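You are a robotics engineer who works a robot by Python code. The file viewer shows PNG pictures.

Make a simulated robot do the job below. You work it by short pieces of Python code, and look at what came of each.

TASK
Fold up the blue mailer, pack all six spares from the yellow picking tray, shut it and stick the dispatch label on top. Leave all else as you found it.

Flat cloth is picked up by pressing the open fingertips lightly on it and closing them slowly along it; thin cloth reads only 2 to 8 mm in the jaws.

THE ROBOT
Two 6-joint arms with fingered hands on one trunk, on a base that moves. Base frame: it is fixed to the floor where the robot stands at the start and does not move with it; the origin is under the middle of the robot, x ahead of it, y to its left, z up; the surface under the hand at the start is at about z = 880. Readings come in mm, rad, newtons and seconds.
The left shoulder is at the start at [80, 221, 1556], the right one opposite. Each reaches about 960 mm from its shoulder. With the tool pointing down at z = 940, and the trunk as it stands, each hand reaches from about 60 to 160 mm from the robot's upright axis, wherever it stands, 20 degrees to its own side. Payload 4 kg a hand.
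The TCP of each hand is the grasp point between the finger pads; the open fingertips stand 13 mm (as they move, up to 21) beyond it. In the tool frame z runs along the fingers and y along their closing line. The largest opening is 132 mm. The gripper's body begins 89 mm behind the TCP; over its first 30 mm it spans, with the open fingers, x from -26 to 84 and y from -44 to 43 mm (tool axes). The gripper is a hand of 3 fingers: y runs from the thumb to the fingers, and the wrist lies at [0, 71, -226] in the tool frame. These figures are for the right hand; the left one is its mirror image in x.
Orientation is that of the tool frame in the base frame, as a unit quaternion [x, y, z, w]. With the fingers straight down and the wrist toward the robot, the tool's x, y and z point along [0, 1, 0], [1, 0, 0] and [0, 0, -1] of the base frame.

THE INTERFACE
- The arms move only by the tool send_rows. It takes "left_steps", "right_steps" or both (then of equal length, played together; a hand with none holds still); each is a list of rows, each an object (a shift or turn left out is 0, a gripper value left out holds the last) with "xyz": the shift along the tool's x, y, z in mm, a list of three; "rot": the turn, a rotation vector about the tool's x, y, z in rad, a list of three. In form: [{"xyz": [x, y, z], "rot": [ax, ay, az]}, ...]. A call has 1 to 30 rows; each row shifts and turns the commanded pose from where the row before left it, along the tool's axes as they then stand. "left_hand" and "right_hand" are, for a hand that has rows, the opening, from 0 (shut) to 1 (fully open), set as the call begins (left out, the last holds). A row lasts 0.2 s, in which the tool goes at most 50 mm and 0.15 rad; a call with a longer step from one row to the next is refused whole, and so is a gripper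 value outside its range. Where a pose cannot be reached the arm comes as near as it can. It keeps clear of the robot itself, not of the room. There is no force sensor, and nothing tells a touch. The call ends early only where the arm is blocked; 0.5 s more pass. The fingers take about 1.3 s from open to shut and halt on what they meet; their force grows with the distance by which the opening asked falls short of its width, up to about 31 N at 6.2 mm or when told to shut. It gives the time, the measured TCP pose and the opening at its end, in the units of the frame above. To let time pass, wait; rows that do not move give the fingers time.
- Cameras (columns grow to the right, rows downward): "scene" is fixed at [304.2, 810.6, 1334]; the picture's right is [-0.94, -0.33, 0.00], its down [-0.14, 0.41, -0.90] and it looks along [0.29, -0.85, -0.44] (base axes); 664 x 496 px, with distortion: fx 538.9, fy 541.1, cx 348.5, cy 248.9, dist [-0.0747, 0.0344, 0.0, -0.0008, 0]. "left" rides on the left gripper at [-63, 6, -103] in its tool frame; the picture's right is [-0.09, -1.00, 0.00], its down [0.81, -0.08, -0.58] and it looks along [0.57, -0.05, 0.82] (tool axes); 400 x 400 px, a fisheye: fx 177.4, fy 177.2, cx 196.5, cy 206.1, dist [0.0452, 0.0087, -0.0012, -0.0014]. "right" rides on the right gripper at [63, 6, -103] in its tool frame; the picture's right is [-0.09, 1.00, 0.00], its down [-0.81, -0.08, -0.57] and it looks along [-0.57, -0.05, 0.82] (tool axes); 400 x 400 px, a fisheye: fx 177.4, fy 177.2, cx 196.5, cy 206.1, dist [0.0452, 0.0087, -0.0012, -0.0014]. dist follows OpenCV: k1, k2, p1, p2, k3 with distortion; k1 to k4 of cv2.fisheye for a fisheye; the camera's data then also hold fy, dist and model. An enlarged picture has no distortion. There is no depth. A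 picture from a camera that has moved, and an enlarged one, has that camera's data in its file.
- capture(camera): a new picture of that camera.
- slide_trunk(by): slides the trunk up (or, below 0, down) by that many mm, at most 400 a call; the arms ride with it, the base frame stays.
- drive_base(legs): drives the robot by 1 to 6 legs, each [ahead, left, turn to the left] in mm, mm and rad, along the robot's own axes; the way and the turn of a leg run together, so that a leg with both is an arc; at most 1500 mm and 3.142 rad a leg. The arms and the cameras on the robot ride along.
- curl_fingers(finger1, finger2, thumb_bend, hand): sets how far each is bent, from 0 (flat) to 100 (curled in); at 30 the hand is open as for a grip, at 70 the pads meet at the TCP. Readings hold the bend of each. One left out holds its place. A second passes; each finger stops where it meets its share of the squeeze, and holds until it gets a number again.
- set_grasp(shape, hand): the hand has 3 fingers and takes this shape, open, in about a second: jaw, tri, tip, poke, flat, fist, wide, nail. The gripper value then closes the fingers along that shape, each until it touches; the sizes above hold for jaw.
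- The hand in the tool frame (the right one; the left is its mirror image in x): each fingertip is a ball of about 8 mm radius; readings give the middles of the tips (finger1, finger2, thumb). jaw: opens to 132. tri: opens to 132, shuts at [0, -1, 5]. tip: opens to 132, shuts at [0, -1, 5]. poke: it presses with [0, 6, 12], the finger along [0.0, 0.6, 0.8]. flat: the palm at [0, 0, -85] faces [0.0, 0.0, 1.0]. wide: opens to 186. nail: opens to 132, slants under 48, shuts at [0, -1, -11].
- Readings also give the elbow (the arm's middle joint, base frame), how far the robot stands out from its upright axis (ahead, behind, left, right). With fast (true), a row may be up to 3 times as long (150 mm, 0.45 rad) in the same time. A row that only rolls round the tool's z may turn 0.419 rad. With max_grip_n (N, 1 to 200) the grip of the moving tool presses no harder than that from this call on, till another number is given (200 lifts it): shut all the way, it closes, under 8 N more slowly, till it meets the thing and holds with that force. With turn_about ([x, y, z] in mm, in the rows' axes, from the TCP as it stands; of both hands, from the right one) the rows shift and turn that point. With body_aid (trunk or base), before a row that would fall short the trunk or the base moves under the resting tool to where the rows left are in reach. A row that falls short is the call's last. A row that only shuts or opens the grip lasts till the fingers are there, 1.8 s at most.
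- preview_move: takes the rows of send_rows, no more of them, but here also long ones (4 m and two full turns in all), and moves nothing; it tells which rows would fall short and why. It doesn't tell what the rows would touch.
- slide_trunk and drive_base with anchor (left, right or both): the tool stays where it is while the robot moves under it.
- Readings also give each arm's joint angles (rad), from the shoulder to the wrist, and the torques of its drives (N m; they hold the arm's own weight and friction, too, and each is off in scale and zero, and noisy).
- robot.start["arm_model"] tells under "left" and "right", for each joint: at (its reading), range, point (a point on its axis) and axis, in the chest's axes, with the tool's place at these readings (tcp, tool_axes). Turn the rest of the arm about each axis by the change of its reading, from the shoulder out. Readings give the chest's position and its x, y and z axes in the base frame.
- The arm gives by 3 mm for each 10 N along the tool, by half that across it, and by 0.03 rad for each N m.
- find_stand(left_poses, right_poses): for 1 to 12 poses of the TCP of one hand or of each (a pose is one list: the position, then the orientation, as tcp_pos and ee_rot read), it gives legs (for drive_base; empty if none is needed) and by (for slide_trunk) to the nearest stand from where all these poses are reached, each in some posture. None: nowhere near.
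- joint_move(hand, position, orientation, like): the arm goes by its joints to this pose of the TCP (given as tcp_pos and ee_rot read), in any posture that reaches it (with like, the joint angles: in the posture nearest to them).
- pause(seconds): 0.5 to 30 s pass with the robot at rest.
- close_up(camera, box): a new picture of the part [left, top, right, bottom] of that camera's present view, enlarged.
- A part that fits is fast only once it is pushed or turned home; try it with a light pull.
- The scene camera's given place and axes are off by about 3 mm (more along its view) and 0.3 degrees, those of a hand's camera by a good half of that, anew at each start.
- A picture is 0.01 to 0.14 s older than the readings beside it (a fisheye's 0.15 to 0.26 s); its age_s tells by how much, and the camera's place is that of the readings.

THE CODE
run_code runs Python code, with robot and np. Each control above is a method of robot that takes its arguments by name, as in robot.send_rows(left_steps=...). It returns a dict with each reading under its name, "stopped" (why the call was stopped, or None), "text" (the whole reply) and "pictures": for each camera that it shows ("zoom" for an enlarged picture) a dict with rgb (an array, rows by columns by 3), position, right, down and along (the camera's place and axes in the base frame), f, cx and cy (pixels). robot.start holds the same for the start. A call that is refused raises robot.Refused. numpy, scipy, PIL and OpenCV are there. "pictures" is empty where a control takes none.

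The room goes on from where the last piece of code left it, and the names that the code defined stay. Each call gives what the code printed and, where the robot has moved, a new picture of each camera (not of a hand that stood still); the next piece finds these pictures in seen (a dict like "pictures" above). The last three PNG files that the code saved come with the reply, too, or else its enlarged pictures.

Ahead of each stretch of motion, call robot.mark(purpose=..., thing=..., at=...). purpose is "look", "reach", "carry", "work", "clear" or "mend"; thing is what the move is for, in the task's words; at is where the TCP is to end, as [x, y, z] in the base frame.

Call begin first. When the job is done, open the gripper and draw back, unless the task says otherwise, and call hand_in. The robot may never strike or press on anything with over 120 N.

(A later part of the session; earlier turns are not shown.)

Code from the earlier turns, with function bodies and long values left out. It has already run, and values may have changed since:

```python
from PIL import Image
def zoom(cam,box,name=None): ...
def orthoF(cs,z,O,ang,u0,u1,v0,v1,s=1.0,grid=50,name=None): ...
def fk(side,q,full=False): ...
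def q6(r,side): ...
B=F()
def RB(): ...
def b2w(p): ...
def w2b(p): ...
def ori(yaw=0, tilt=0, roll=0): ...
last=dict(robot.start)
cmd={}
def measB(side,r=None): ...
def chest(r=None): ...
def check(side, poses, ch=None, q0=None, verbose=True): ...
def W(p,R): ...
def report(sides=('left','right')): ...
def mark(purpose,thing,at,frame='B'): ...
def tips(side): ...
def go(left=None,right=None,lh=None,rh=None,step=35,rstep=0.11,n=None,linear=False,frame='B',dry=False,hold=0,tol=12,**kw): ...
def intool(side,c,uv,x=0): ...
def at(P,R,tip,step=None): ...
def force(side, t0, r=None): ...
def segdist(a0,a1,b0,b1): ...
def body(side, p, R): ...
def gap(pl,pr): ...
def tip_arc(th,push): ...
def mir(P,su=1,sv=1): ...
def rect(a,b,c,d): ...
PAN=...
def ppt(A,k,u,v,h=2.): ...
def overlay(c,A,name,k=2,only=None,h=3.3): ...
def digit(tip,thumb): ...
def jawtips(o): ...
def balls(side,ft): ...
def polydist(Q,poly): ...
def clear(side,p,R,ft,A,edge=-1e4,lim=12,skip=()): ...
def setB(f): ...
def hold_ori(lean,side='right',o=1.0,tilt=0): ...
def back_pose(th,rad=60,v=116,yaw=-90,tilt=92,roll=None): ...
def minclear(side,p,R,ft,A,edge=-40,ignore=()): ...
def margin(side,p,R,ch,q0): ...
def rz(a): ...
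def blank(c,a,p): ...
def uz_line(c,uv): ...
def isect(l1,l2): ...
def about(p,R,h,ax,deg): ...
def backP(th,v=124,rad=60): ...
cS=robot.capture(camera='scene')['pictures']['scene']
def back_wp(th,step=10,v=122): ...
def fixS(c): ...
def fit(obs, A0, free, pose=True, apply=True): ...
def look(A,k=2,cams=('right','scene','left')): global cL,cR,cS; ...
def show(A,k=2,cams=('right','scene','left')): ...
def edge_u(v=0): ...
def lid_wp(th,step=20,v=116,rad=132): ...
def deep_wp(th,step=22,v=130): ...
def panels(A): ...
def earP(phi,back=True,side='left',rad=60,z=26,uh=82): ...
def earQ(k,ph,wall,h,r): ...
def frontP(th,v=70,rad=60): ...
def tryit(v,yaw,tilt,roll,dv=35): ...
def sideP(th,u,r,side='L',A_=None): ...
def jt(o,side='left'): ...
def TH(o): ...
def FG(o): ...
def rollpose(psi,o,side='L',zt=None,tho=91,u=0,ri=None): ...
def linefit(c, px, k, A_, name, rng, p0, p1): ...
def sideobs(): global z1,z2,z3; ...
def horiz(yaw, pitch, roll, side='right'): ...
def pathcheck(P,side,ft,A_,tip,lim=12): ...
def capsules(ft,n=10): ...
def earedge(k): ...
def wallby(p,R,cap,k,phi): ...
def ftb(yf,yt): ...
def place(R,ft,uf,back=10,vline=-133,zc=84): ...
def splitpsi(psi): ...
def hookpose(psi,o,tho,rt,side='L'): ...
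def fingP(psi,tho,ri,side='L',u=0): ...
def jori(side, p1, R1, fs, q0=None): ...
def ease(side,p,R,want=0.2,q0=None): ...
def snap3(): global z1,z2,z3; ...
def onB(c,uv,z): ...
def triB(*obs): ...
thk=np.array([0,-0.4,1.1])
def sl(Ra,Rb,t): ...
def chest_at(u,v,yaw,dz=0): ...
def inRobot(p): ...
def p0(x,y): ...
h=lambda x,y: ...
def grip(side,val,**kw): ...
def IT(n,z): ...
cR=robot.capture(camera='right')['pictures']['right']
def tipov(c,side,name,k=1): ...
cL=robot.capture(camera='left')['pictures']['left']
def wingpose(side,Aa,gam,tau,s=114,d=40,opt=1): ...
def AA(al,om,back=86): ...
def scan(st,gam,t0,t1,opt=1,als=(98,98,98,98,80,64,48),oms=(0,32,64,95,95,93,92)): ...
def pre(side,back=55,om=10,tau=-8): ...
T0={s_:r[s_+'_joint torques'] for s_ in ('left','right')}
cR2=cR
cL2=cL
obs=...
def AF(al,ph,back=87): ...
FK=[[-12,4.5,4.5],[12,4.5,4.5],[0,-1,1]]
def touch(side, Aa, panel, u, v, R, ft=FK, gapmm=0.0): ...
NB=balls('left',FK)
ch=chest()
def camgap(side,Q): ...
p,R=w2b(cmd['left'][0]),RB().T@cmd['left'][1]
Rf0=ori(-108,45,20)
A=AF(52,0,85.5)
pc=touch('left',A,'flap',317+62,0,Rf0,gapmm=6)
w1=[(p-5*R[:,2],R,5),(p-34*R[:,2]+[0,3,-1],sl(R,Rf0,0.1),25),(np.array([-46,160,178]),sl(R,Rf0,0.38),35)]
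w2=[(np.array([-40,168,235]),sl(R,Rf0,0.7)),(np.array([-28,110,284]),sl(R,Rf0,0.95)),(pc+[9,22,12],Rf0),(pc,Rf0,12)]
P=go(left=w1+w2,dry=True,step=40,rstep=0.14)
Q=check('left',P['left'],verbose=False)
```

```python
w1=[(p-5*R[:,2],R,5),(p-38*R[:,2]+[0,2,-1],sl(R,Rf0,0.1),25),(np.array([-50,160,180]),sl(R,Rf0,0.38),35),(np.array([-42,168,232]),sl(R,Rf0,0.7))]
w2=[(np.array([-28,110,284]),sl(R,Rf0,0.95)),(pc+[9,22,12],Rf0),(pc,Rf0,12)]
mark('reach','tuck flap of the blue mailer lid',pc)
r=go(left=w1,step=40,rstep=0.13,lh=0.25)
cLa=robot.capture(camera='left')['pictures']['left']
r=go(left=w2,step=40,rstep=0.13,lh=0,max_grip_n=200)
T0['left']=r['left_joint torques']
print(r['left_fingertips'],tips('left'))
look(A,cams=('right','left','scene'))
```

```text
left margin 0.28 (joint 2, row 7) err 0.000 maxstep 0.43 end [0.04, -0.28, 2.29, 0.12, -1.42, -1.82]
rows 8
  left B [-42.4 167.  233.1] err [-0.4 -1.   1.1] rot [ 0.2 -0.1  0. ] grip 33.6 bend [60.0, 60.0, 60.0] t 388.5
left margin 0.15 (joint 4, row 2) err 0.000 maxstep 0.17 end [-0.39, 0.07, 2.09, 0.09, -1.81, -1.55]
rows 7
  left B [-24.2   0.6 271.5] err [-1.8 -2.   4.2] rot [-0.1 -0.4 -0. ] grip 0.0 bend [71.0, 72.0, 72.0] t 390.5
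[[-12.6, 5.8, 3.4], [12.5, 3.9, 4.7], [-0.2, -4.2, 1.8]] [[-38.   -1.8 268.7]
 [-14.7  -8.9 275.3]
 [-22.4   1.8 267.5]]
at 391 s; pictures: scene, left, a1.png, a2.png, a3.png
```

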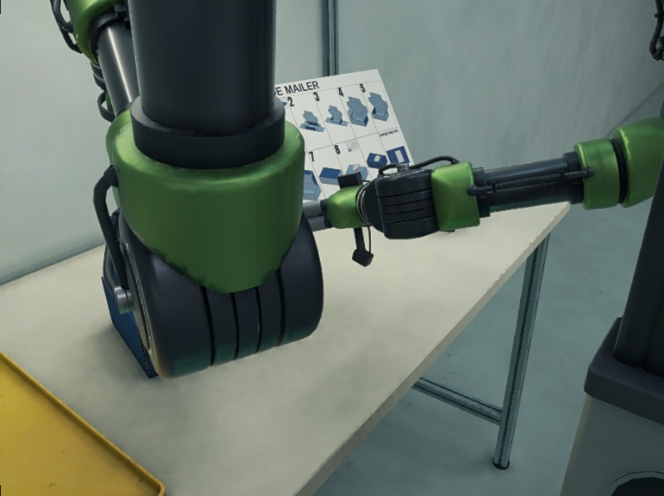

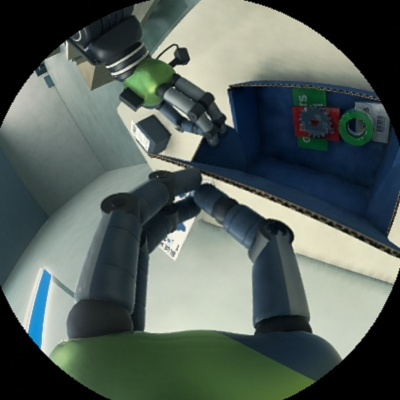

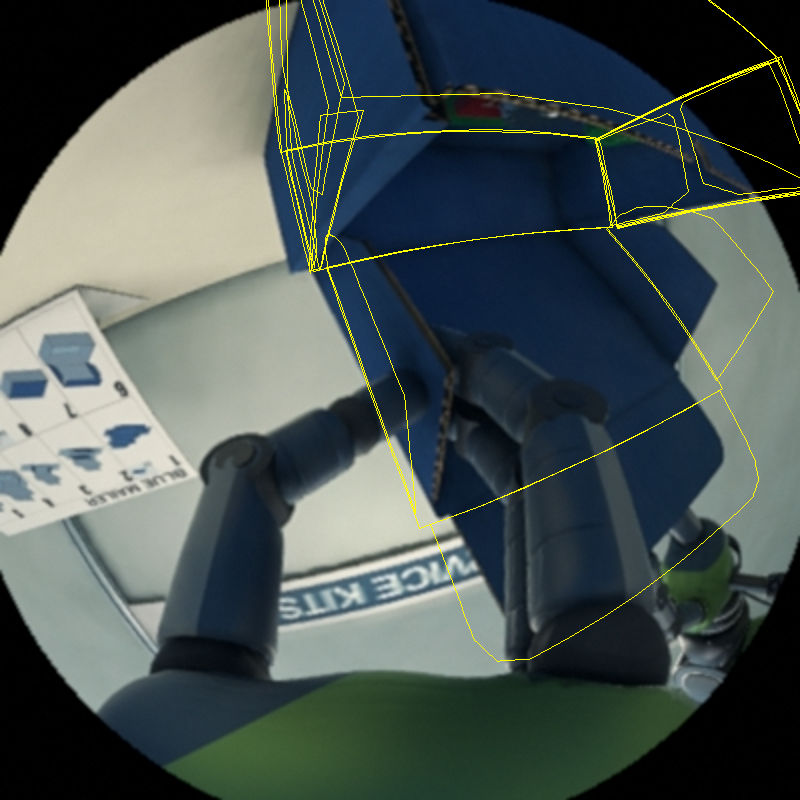

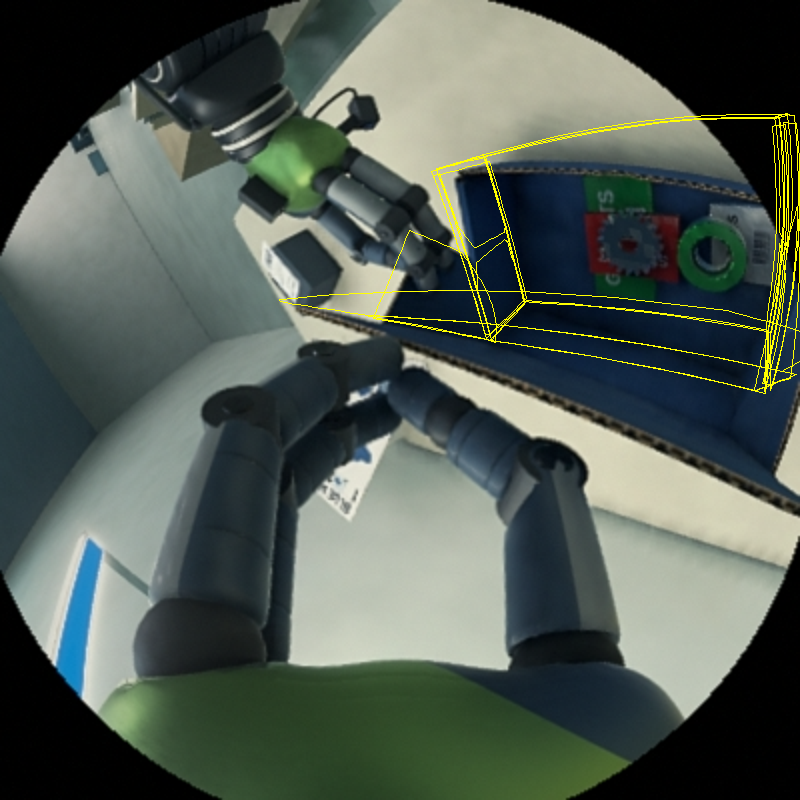

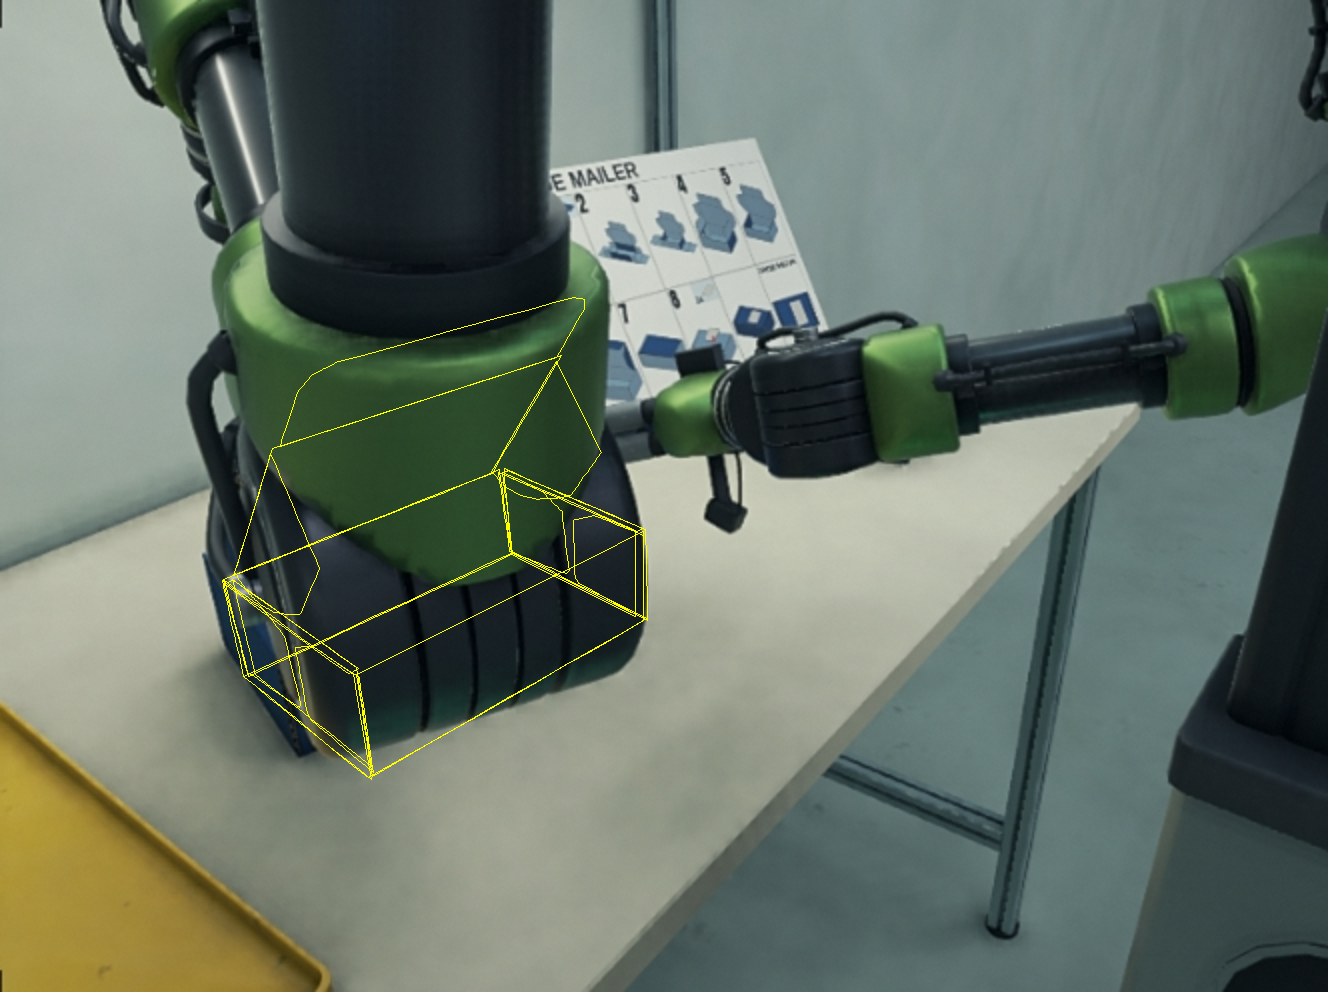

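```python
obs=[(cL,2,(457,172),'front',-160,-123,0),(cL,2,(776,478),'lid',317,115,1.5),
 (cR,2,(450,88),'front',-160,-123,0),(cR,2,(290,272),'oR',81,-206,0),(cR,2,(552,148),'base',79.5,119),(cR,2,(567,226),'lid',160,114),(cR,2,(717,285),'wL',287,186,1.5),(cR,2,(677,368),'lid',317,115,1.5),(cR,2,(453,372),'wR',287,-186,1.5),(cR,2,(437,518),'lid',317,-115,0),
 (cS,2,(298,757),'oL',-81,127,0),(cS,2,(203,553),'oL',81,206,0),(cL,2,(530,318),'base',79.5,-119)]
A=fit(obs,A,['back','lid','wL','wR','front'],apply=True)
show(A,2,('right','left'))
print(measB('left')[0],measB('right')[0],w2b([*last['robot x, y, heading'][:2],0]),np.degrees(last['robot x, y, heading'][2]-B.ang))
```

```text
pose [31.7  5.2 -8.9] {'back': 90.6, 'lid': 37.7, 'beL': 90, 'wL': 95.3, 'front': 84.0, 'feL': 90, 'oL': 90, 'sL': 90, 'iL': 90, 'feR': 90, 'beR': 90, 'oR': 90, 'sR': 90, 'iR': 90, 'wR': 90.7, 'pivot': -83, 'base': 0, 'flap': 0} res [1.5 2.1 2.9 5.8 9.  9.7 2.9 7.1 0.1 2.4 1.2 3.3 9.7]
[-54.5 -13.3 271.5] [ -31.  -126.4  143.9] [-494.5  -64.5 -880. ] 12.760824065796465
at 391 s; pictures: a1.png, a2.png
```

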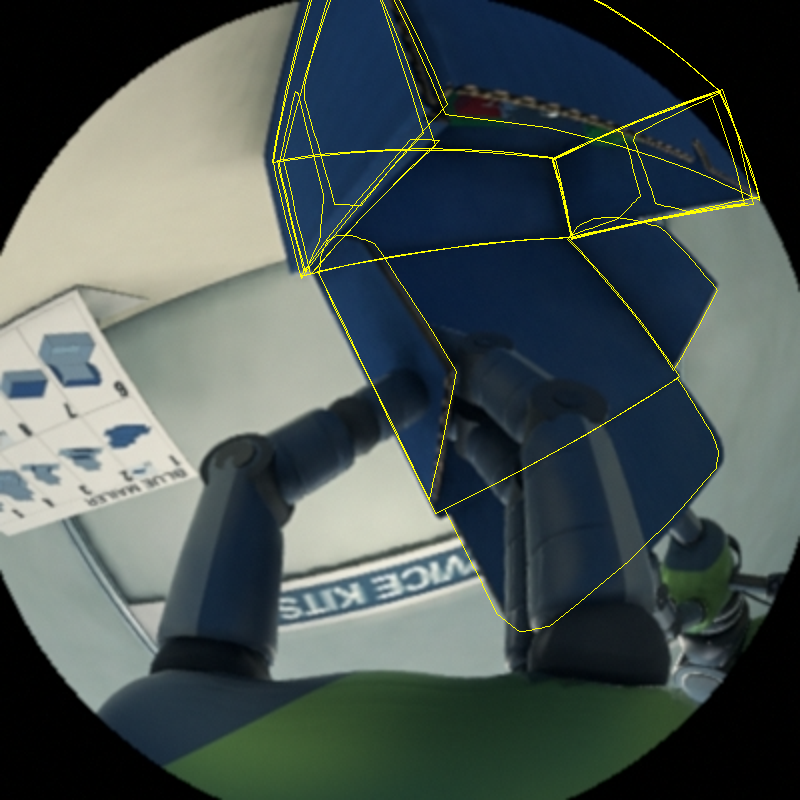

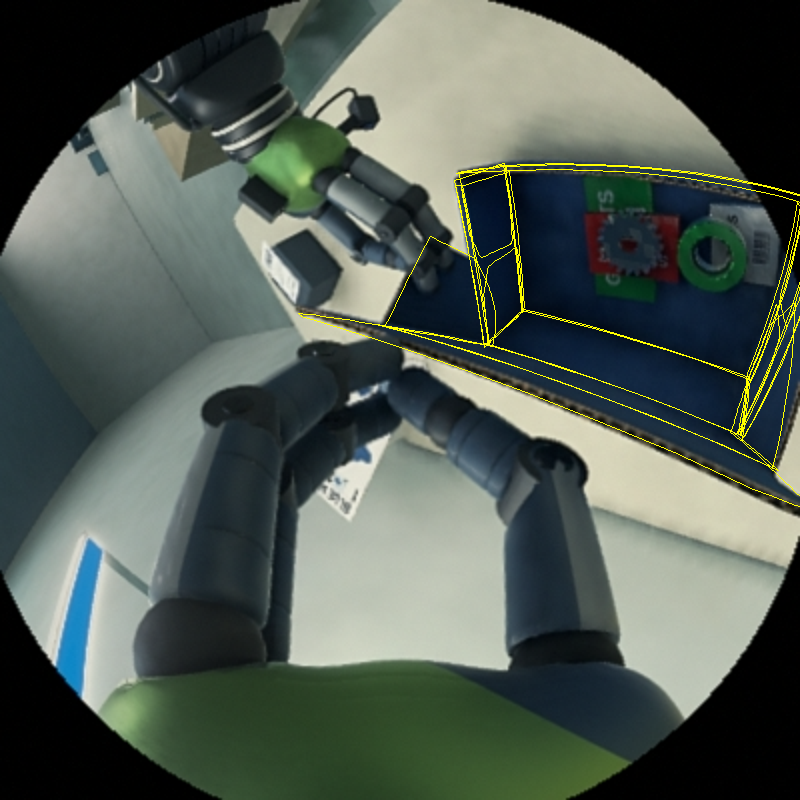

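```python
A1=fit(obs,{**A,'roll':0.01},['base','roll','back','lid','wL','wR','front'],apply=False)
z1=zoom('left',[280,80,400,200],'z1.png')
z2=zoom('scene',[90,260,210,390],'z2.png')
print(force('right',T0['right']), tips('right'))
Image.fromarray(cLa['rgb']).resize((800,800),Image.BICUBIC).save('z3.png')
```

```text
pose [ 3.3 -1.  -0.2] {'back': 98.1, 'lid': 30.3, 'beL': 90, 'wL': 97.4, 'front': 78.7, 'feL': 90, 'oL': 90, 'sL': 90, 'iL': 90, 'feR': 90, 'beR': 90, 'oR': 90, 'sR': 90, 'iR': 90, 'wR': 89.9, 'pivot': -83, 'base': -2.6, 'flap': 0, 'roll': -0.5} res [2.3 3.2 3.8 1.8 7.5 1.6 1.3 3.1 0.1 4.6 2.9 6.  9.4]
[ 26.7   8.  -11.3] [[ -34.5 -108.9  132.4]
 [ -25.5 -109.2  155.1]
 [ -36.  -123.2  145.9]]
at 391 s; pictures: z1.png, z2.png, z3.png
```

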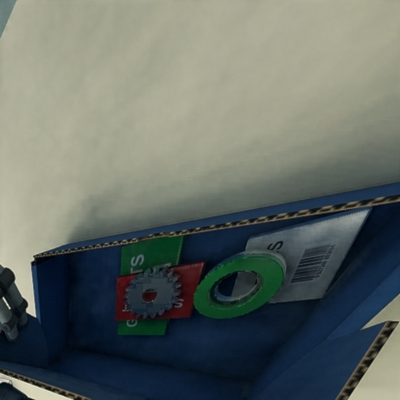

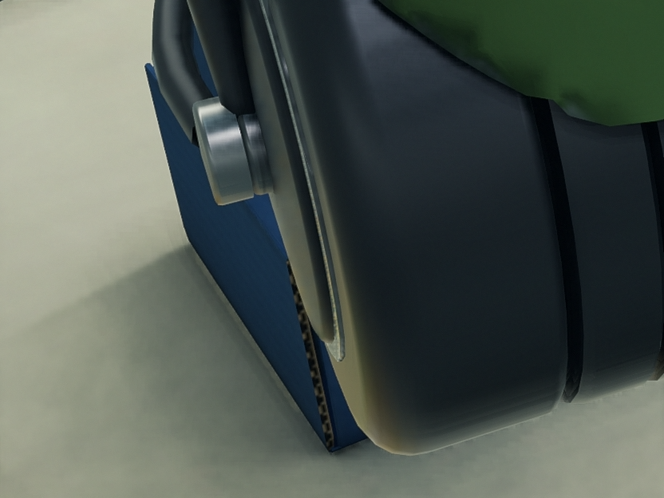

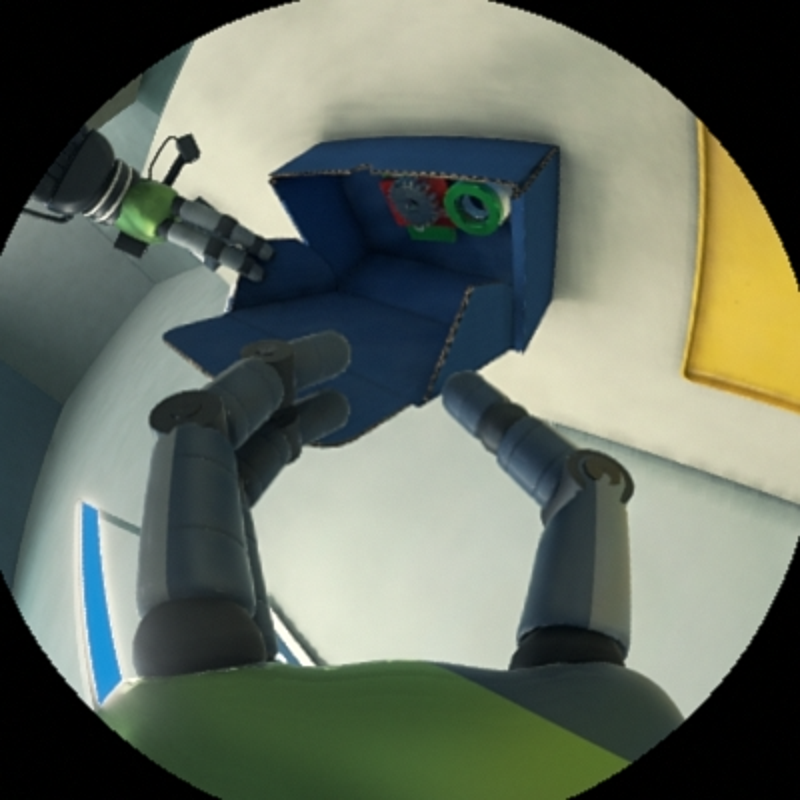

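```python
print('orings',onB(z1,[(247,240),(369,211),(322,298),(275,302)],16))
print('ring',onB(z1,[(238,287)],35),'gear',onB(z1,[(150,296)],34),'gaskets',onB(z1,[(117,335),(165,335),(123,247),(184,238)],15))
print('floor corners',onB(z1,[(62,345),(268,385)],9))
print('front wall top',onB(z1,[(35,257),(398,198)],80))
```

```text
orings [[-61.1  56.2  16. ]
 [-67.7 106.9  16. ]
 [-13.2 115.7  16. ]
 [-10.2  93.1  16. ]]
ring [[-30.4  65.4  35. ]] gear [[-24.2   0.4  34. ]] gaskets [[ 36.4 -33.2  15. ]
 [ 30.1  23.   15. ]
 [-71.4 -42.7  15. ]
 [-70.1  11.9  15. ]]
floor corners [[  71.  -129.9    9. ]
 [  80.9  127.1    9. ]]
front wall top [[ -88.7 -118.8   80. ]
 [ -83.6  104.2   80. ]]
at 391 s; pictures: none, as the robot has not moved
```

```python
z1=zoom('left',[340,90,400,150],'z1.png')
z2=zoom('left',[220,70,340,190],'z2.png')
z3=zoom('left',[340,140,400,250],'z3.png')
print(w2b(z1['position']),w2b(cLa['position']))
```

```text
[-127.    66.9  321.5] [-195.3  208.4  266.4]
at 391 s; pictures: z1.png, z2.png, z3.png
```

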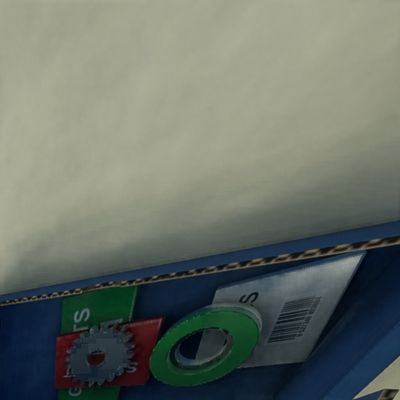

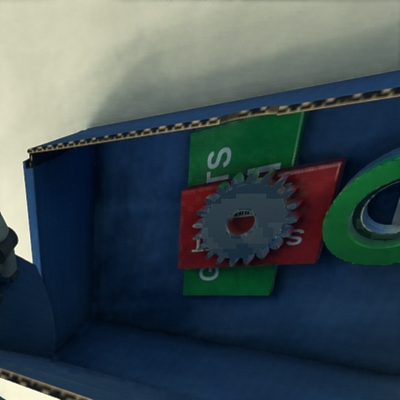

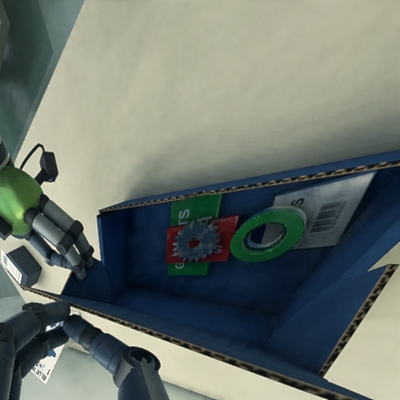

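```python
sc=zoom('scene',[90,260,210,390])
obs=[(z2,1,(27,150),'front',-160,-123,0),(z2,1,(89,319),'base',79.5,-119),(z3,1,(276,316),'base',79.5,119),(z3,1,(321,372),'lid',317,115,1.5),(z3,1,(392,265),'wL',287,186,1.5),
 (cR,2,(450,88),'front',-160,-123,0),(cR,2,(290,272),'oR',81,-206,0),(cR,2,(552,148),'base',79.5,119),(cR,2,(567,226),'lid',160,114),(cR,2,(717,285),'wL',287,186,1.5),(cR,2,(677,368),'lid',317,115,1.5),(cR,2,(453,372),'wR',287,-186,1.5),(cR,2,(437,518),'lid',317,-115,0),(cR,2,(265,156),'oR',81,-127,0),
 (sc,1,(331,451),'oL',-81,127,0),(sc,1,(147,65),'oL',81,206,0),(sc,1,(190,241),'oL',81,127,0),
 (cLa,2,(271,177),'front',-160,-123,0),(cLa,2,(512,188),'front',-160,123,0),(cLa,2,(559,146),'oL',-81,127,0),(cLa,2,(523,351),'oL',81,206,0),(cLa,2,(555,292),'oL',81,127,0),(cLa,2,(469,287),'wL',287,186,1.5),(cLa,2,(421,406),'lid',317,115,0),(cLa,2,(368,254),'base',79.5,-119),(cLa,2,(227,313),'lid',317,-115,1.5)]
A1=fit(obs,{**A,'roll':0.01},['base','roll','back','lid','wL','wR','front'],apply=True)
A=A1
orthoF([cL],b2w((0,0,16))[2],B.O,B.ang,-130,130,-160,160,s=3,name='z1.png',grid=20)
orthoF([cLa],b2w((0,0,35))[2],B.O,B.ang,-130,130,-160,160,s=3,name='z2.png',grid=20)
show(A,2,('left',))
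```

```text
pose [-0.8 -0.5 -0.9] {'back': 92.1, 'lid': 36.5, 'beL': 90, 'wL': 88.0, 'front': 85.1, 'feL': 90, 'oL': 90, 'sL': 90, 'iL': 90, 'feR': 90, 'beR': 90, 'oR': 90, 'sR': 90, 'iR': 90, 'wR': 89.3, 'pivot': -83, 'base': -1.7, 'flap': 0, 'roll': -0.4} res [1.1 5.3 9.6 3.  4.4 5.5 2.4 6.6 6.2 1.1 4.5 0.  3.7 0.7 2.  3.8 3.6 5.3 1.1 3.2 1.9 6.6 2.5 1.2 7.5 0.9]
at 391 s; pictures: z1.png, z2.png, a1.png
```

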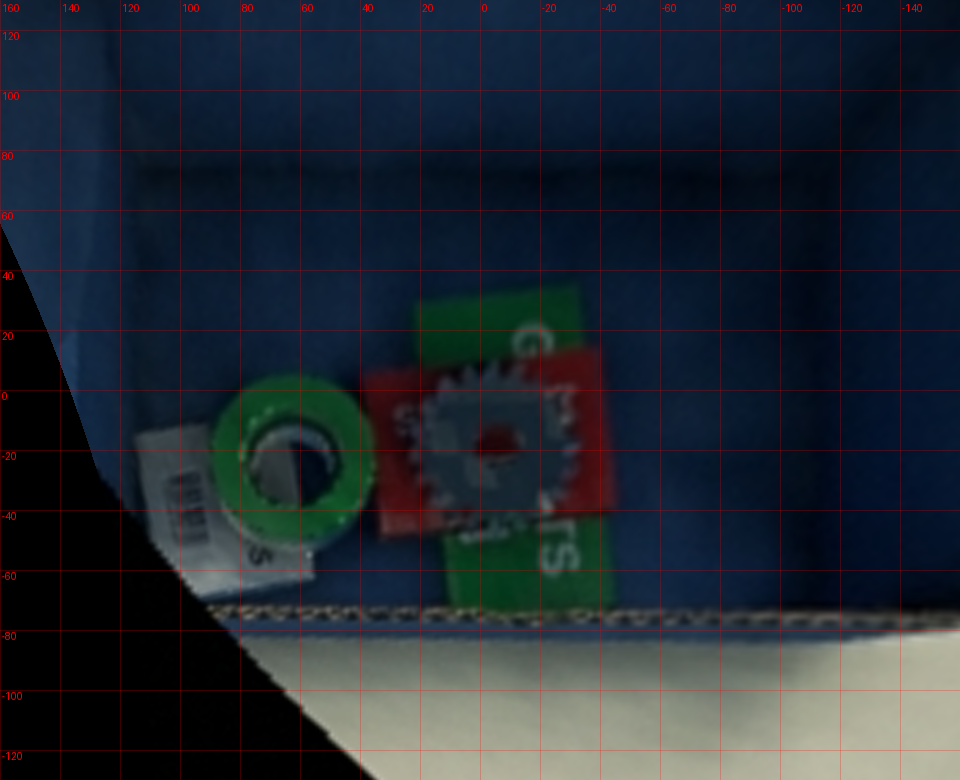

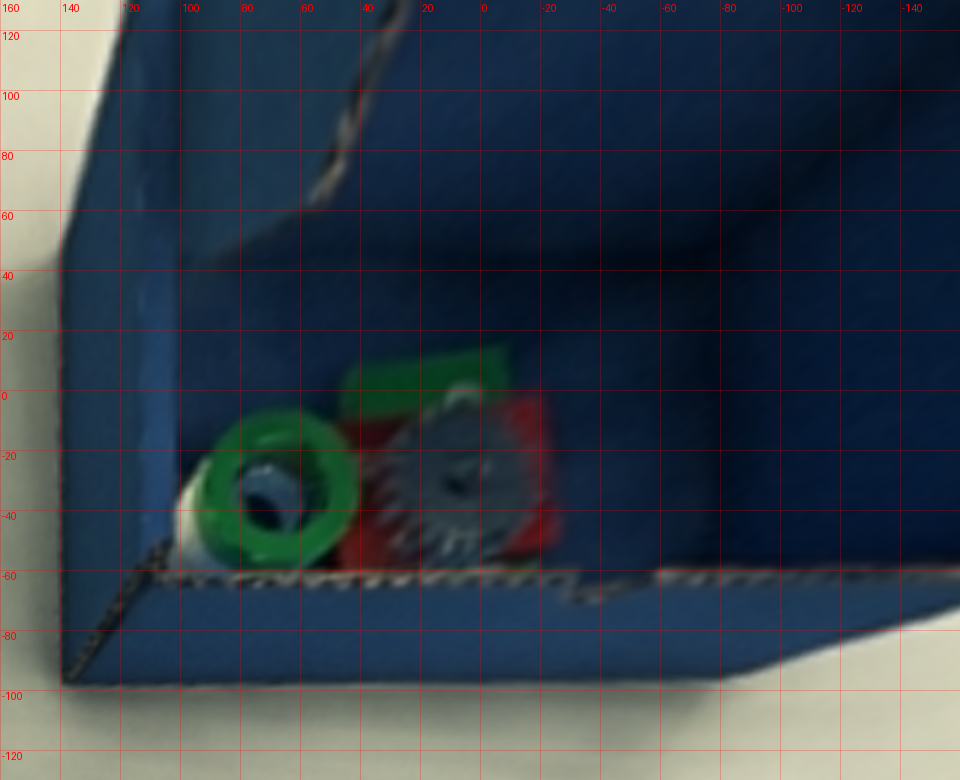

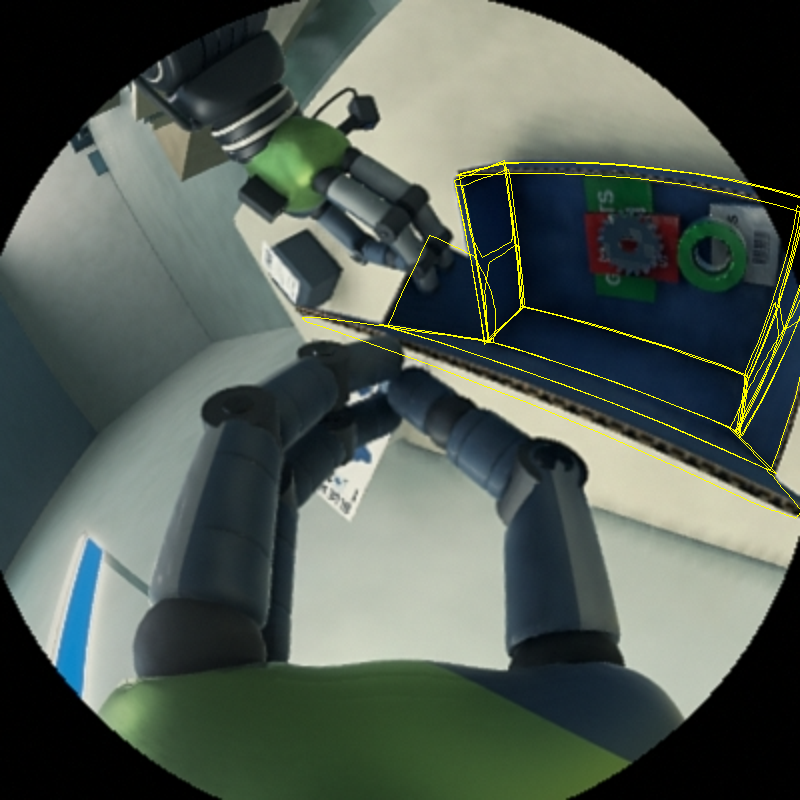

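```python
def oldB(p):
    x=rz(-0.9)@np.array(p)+[-0.8,-0.5,0];return rz(-8.9)@x+[31.7,5.2,0]
g,res=triB((cR2,h(490,108)),(cL2,h(199,113)));print('gear at 386 s, old frame',oldB(g),res)
g,res=triB((cR2,h(637,118)),(cL2,h(356,85)));print('ring at 386 s, old frame',oldB(g),res)
g,res=triB((cL,h(629,244)),(cLa,h(415,203)));print('gear now',g,res)
g,res=triB((cL,h(713,255)),(cLa,h(473,210)));print('ring now',g,res)
print(last['right_fingertips'],last['right_bend'],last['right_joint torques']);report()
```

```text
gear at 386 s, old frame [  8.2 -32.2  29.6] [2.2, 2.2]
ring at 386 s, old frame [-0.7 67.3 28.4] [2.0, 2.0]
gear now [-19.4  -4.1  19. ] [0.1, 0.1]
ring now [-28.  64.  28.] [0.6, 0.6]
[[12.0, 15.5, 8.2], [-12.4, 14.8, 8.8], [-0.2, 5.2, -3.4]] [65.0, 64.0, 80.0] [0.13, -1.45, -1.6, 10.02, -0.38, -0.23, 0.3]
  left B [-53.5 -13.7 271.5] err [-1.5 -2.3  4.2] rot [-0.1 -0.4 -0. ] grip 0.0 bend [71.0, 72.0, 72.0] t 390.5
  right B [ -28.2 -126.4  143.9] err [-1.8 -3.3  0.9] rot [ 0.1 -0.4  0.2] grip 0.2 bend [65.0, 64.0, 80.0] t 390.5
at 391 s; pictures: none, as the robot has not moved
```

```python
A.update(base=-1.5,roll=0)
thL=np.array([0,-74.8,4.]);FO=jt(1.0)
Rd=ori(-168,3,0)
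pg=np.array([-60,-14,21.]);po=np.array([-40,97,22.])
ch=chest();qL=np.array([-0.5,0,1.9,-0.3,-1.0,-2.5])
for P_ in (pg,pg+[22,-8,0],pg+[0,0,80],po,po+[4,-13,0],po+[0,0,25]):
    for yw in (-178,-168,-158):
        R_=ori(yw,3,0);p_,_=at(P_,R_,thL)
        print(P_,yw,round(float(margin('left',p_,R_,ch,qL)[0]),2),gap(W(p_,R_),cmd['right']),clear('left',p_,R_,FO,A,lim=14))
```

```text
[-60. -14.  21.] -178 0.58 (28, 'wrist', 'wrist') th0-front:-10 th1-front:-7 th2-front:4 th2-base:10 th2-table:12
[-60. -14.  21.] -168 0.81 (9, 'wrist', 'wrist') th0-front:-10 th1-front:-7 th2-front:4 th2-base:10 th2-table:12
[-60. -14.  21.] -158 0.75 (-8, 'wrist', 'wrist') th0-front:-9 th1-front:-6 th2-front:4 th2-base:10 th2-table:12
[-38. -22.  21.] -178 0.56 (23, 'palm', 'fing') th0-front:10 th2-base:11 th2-table:12
[-38. -22.  21.] -168 0.79 (10, 'wrist', 'wrist') th2-base:11 th0-front:11 th2-table:12
[-38. -22.  21.] -158 0.77 (-3, 'wrist', 'wrist') th2-base:11 th0-front:12 th2-table:12
[-60. -14. 101.] -178 0.48 (49, 'wrist', 'wrist') 
[-60. -14. 101.] -168 0.66 (30, 'wrist', 'wrist') 
[-60. -14. 101.] -158 0.56 (16, 'wrist', 'wrist') 
[-40.  97.  22.] -178 0.18 (137, 'palm', 'fing') th0-front:9 th0-iL:10 th1-iL:11 th2-base:12 th0-sL:12 th2-iL:12
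[-40.  97.  22.] -168 0.47 (117, 'wrist', 'wrist') th0-front:9 th2-base:12 th2-iL:12 th1-front:13 th1-iL:13 th0-iL:14
[-40.  97.  22.] -158 0.71 (99, 'wrist', 'wrist') th0-front:10 th2-base:12 th2-iL:12 th2-table:14
[-36.  84.  22.] -178 0.23 (123, 'palm', 'fing') th2-base:12 th0-front:12 th2-table:14
[-36.  84.  22.] -168 0.5 (106, 'wrist', 'wrist') th2-base:12 th0-front:13 th2-table:14
[-36.  84.  22.] -158 0.74 (89, 'wrist', 'wrist') th2-base:12 th2-table:14
[-40.  97.  47.] -178 0.17 (138, 'palm', 'fing') th1-iL:11 th2-iL:12 th1-sL:13
[-40.  97.  47.] -168 0.44 (118, 'wrist', 'wrist') th1-iL:13 th2-iL:13
[-40.  97.  47.] -158 0.68 (100, 'wrist', 'wrist') th2-iL:13
at 391 s; pictures: none, as the robot has not moved
```

```python
for P_ in (pg,pg+[22,-8,0],pg+[0,0,80],po,po+[4,-13,0]):
    for yw,tl,rl in ((-178,15,0),(-178,15,10),(-178,15,-10),(-170,18,10),(-170,18,-10)):
        R_=ori(yw,tl,rl);p_,_=at(P_,R_,thL)
        print(P_,yw,tl,rl,round(float(margin('left',p_,R_,ch,qL)[0]),2),gap(W(p_,R_),cmd['right']),clear('left',p_,R_,FO,A,lim=14))
```

```text
[-60. -14.  21.] -178 15 0 0.42 (29, 'palm', 'fing') th0-front:3 th1-front:4 th2-front:9 th2-base:10 th2-table:12
[-60. -14.  21.] -178 15 10 0.32 (53, 'palm', 'fing') th0-front:2 th1-front:4 th2-front:9 th2-base:10 th2-table:12
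[-60. -14.  21.] -178 15 -10 0.48 (6, 'palm', 'fing') th0-front:3 th1-front:5 th2-front:9 th2-base:10 th2-table:12
[-60. -14.  21.] -170 18 10 0.47 (47, 'palm', 'fing') th0-front:4 th1-front:6 th2-front:9 th2-base:10 th2-table:13
[-60. -14.  21.] -170 18 -10 0.57 (-2, 'palm', 'fing') flange-flap:3 th0-front:8 th1-front:9 th2-base:10 th2-front:11 th2-table:13
[-38. -22.  21.] -178 15 0 0.41 (15, 'palm', 'fing') flange-flap:1 th2-base:11 th2-table:12
[-38. -22.  21.] -178 15 10 0.32 (39, 'palm', 'fing') flange-flap:3 th2-base:11 th2-table:12
[-38. -22.  21.] -178 15 -10 0.48 (-9, 'palm', 'fing') flange-flap:0 th2-base:11 th2-table:12
[-38. -22.  21.] -170 18 10 0.47 (34, 'palm', 'fing') flange-flap:-5 th2-base:11 th2-table:13
[-38. -22.  21.] -170 18 -10 0.59 (-15, 'palm', 'fing') flange-flap:-19 th2-base:11 th2-table:13 flange-lid:14
[-60. -14. 101.] -178 15 0 0.37 (57, 'palm', 'fing') palm-flap:-2 flange-flap:13
[-60. -14. 101.] -178 15 10 0.31 (66, 'thumb', 'fing') palm-flap:-1 flange-flap:13
[-60. -14. 101.] -178 15 -10 0.39 (37, 'palm', 'fing') palm-flap:-2 flange-flap:11
[-60. -14. 101.] -170 18 10 0.46 (62, 'thumb', 'fing') palm-flap:-5 flange-flap:8
[-60. -14. 101.] -170 18 -10 0.36 (35, 'palm', 'fing') palm-flap:-13 flange-flap:-1
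[-40.  97.  22.] -178 15 0 0.1 (133, 'palm', 'fing') palm-wL:-3 flange-flap:3 th0-iL:10 th1-iL:10 th0-wL:11 th2-base:12
[-40.  97.  22.] -178 15 10 -0.03 (157, 'palm', 'fing') palm-wL:-15 th0-iL:-1 th0-sL:0 th1-iL:1 th0-wL:2 th1-sL:3
[-40.  97.  22.] -178 15 -10 0.2 (103, 'wrist', 'fing') flange-flap:2 th2-base:12 th2-iL:12 th2-table:13
[-40.  97.  22.] -170 18 10 0.14 (152, 'palm', 'fing') palm-wL:-17 th0-wL:-1 th0-iL:0 th0-sL:2 th1-iL:2 th1-sL:4
[-40.  97.  22.] -170 18 -10 0.34 (96, 'wrist', 'fing') flange-flap:-17 th2-base:12 palm-wL:12 th2-iL:12 th2-table:14
[-36.  84.  22.] -178 15 0 0.13 (119, 'palm', 'fing') flange-flap:-1 palm-wL:4 th2-base:12 th2-table:14
[-36.  84.  22.] -178 15 10 0.01 (143, 'palm', 'fing') palm-wL:-12 flange-flap:7 th0-wL:7 th2-base:12 th0-iL:12 th0-sL:13
[-36.  84.  22.] -178 15 -10 0.23 (92, 'wrist', 'fing') flange-flap:-2 th2-base:12 th2-table:13
[-36.  84.  22.] -170 18 10 0.18 (139, 'palm', 'fing') palm-wL:-11 flange-flap:-2 th0-wL:7 th2-base:12 th0-iL:13 th2-table:14
[-36.  84.  22.] -170 18 -10 0.37 (86, 'wrist', 'fing') flange-flap:-21 th2-base:12 flange-lid:12 th2-table:14
at 391 s; pictures: none, as the robot has not moved
```

```python
print(A)
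report()
look(A)
```

```text
{'back': 92.1, 'lid': 36.5, 'beL': 90, 'wL': 88.0, 'front': 85.1, 'feL': 90, 'oL': 90, 'sL': 90, 'iL': 90, 'feR': 90, 'beR': 90, 'oR': 90, 'sR': 90, 'iR': 90, 'wR': 89.3, 'pivot': -83, 'base': -1.5, 'flap': 0, 'roll': 0}
  left B [-53.5 -13.7 271.5] err [-1.5 -2.3  4.2] rot [-0.1 -0.4 -0. ] grip 0.0 bend [71.0, 72.0, 72.0] t 390.5
  right B [ -28.2 -126.4  143.9] err [-1.8 -3.3  0.9] rot [ 0.1 -0.4  0.2] grip 0.2 bend [65.0, 64.0, 80.0] t 390.5
at 391 s; pictures: a1.png, a2.png, a3.png
```

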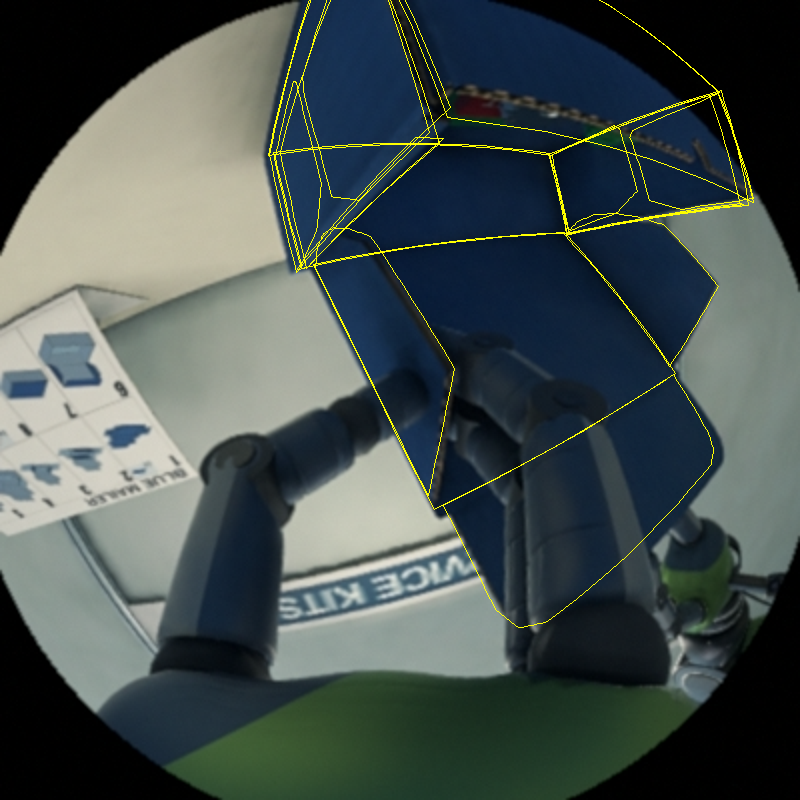

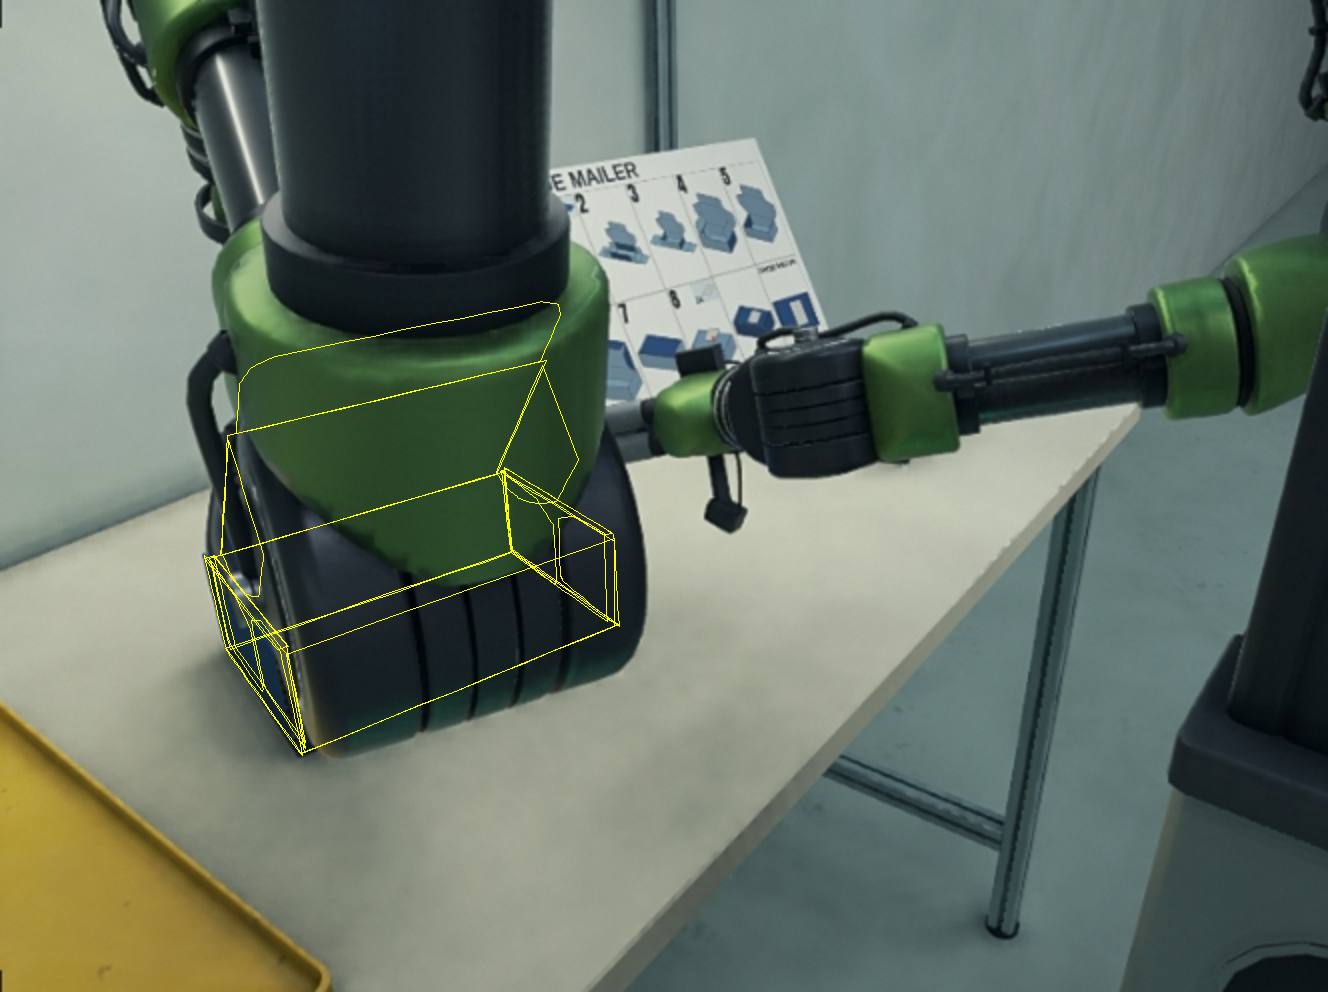

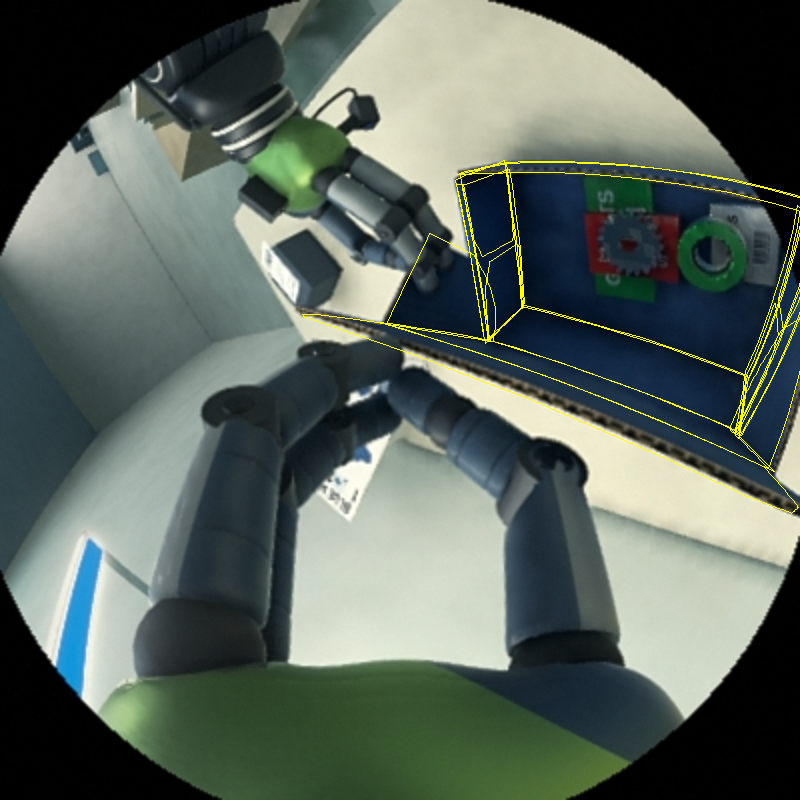

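```python
print(np.round(PAN['wL'][0]).tolist());print(np.round(PAN['flap'][0]).tolist())
A0c={**A,'back':90,'lid':90,'flap':90,'wL':90,'wR':90,'base':0,'front':90}
for k in ['wL','flap']:
    print(k,[ppt(A0c,k,u,v,0).round().tolist() for u,v in PAN[k][0]])
print(thL,thk,FK)
z=zoom('left',[280,70,400,190],'z1.png')
```

```text
[[162, 115], [165, 133], [175, 150], [190, 164], [208, 176], [227, 186], [287, 186], [310, 115]]
[[317, 110], [370, 110], [383, 104], [389, 90], [389, -90], [383, -104], [370, -110], [317, -110]]
wL [[79.0, 117.0, 81.0], [76.0, 117.0, 63.0], [66.0, 117.0, 46.0], [51.0, 117.0, 32.0], [33.0, 117.0, 20.0], [14.0, 117.0, 10.0], [-46.0, 117.0, 10.0], [-69.0, 117.0, 81.0]]
flap [[-78.0, 110.0, 81.0], [-78.0, 110.0, 28.0], [-78.0, 104.0, 15.0], [-78.0, 90.0, 9.0], [-78.0, -90.0, 9.0], [-78.0, -104.0, 15.0], [-78.0, -110.0, 28.0], [-78.0, -110.0, 81.0]]
[  0.  -74.8   4. ] [ 0.  -0.4  1.1] [[-12, 4.5, 4.5], [12, 4.5, 4.5], [0, -1, 1]]
at 391 s; pictures: z1.png
```

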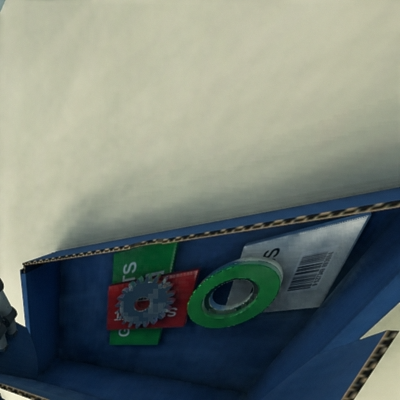

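```python
z=zoom('left',[285,75,395,185],'z1.png')
O=b2w((0,0,13));ang=np.arctan2(RB()[1,0],RB()[0,0])
I=orthoF(z,O[2],O[:2],ang,-100,100,-130,140,s=4,grid=20,name='z2.png')
```

```text
at 391 s; pictures: z1.png, z2.png
```

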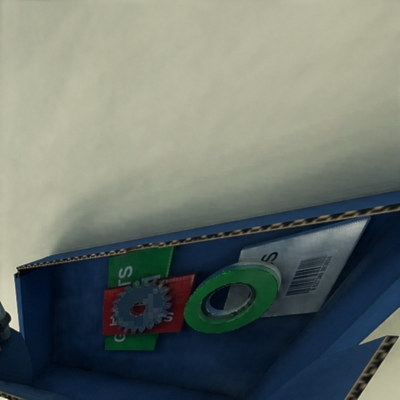

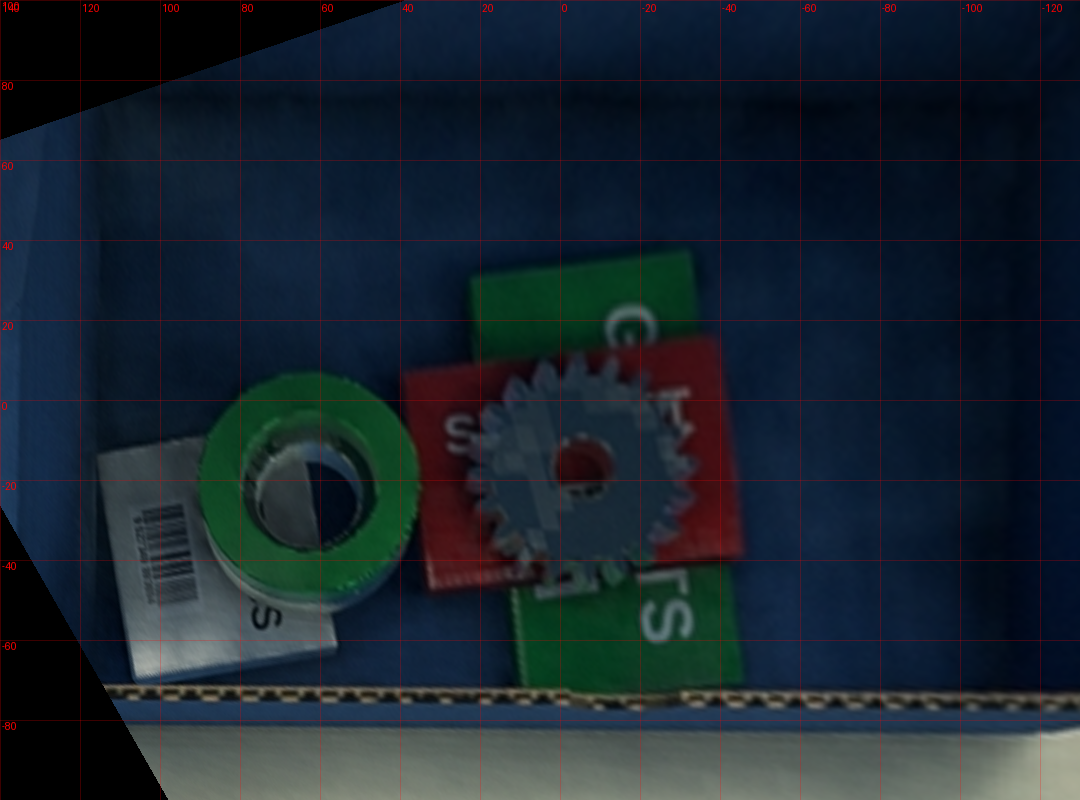

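```python
FO=jt(1.0);print(np.round(FO,1))
Rg=ori(-178,15,10)
p0,R0_=measB('left')
wp=[(np.array([-125,-5,255.]),sl(R0_,Rg,0.35)),at((-95,-12,150),sl(R0_,Rg,0.85),thL),at((-64,-18,92),Rg,thL),at((-60,-20,40),Rg,thL),at((-60,-20,21),Rg,thL),at((-42,-30,21),Rg,thL)]
P=go(left=wp,dry=True)
pathcheck(P,'left',FO,A,thL,lim=15)
Q=check('left',P['left']);print(camgap('left',Q))
```

```text
[[-12.   74.3   5. ]
 [ 12.   74.3   5. ]
 [  0.  -74.8   4. ]]
left margin 0.19 (joint 4, row 0) err 0.000 maxstep 0.13 end [-0.64, -0.01, 1.61, -0.04, -1.14, -2.66]
rows 15 every row is in reach
left fingertips at the last pose, as now bent (base frame): [[624.0, 273.0, 921.0], [614.0, 251.0, 924.0], [626.0, 257.0, 923.0]]
0 [-41.  38. 217.] th1-flap:-10 th2-flap:-7 th0-flap:-5 120
1 [-55.  39. 217.] th1-flap:-4 th0-flap:1 th2-flap:4 119
2 [-66.  39. 216.] th1-flap:7 th0-flap:10 th2-flap:13 118
3 [-74.  35. 215.] th1-flap:14 113
4 [-79.  29. 212.]  105
5 [-83.  21. 207.]  96
6 [-88.  13. 198.]  89
7 [-92.   5. 187.]  84
8 [-95.  -2. 173.]  81
9 [-95.  -9. 158.]  75
10 [-89. -14. 137.]  70
11 [-68. -16. 104.] palm-flap:6 66
12 [-62. -19.  71.] th2-front:12 flange-flap:12 th1-front:14 59
13 [-60. -20.  35.] th0-front:5 th1-front:6 th2-front:10 48
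14 [-42. -30.  21.] flange-flap:7 th2-base:11 th2-table:12 32
left margin 0.19 (joint 4, row 0) err 0.000 maxstep 0.13 end [-0.64, -0.01, 1.61, -0.04, -1.14, -2.66]
[257. 252. 247. 243. 242. 239. 236. 233. 230. 228. 228. 236. 237. 238. 249.]
at 391 s; pictures: scene
```

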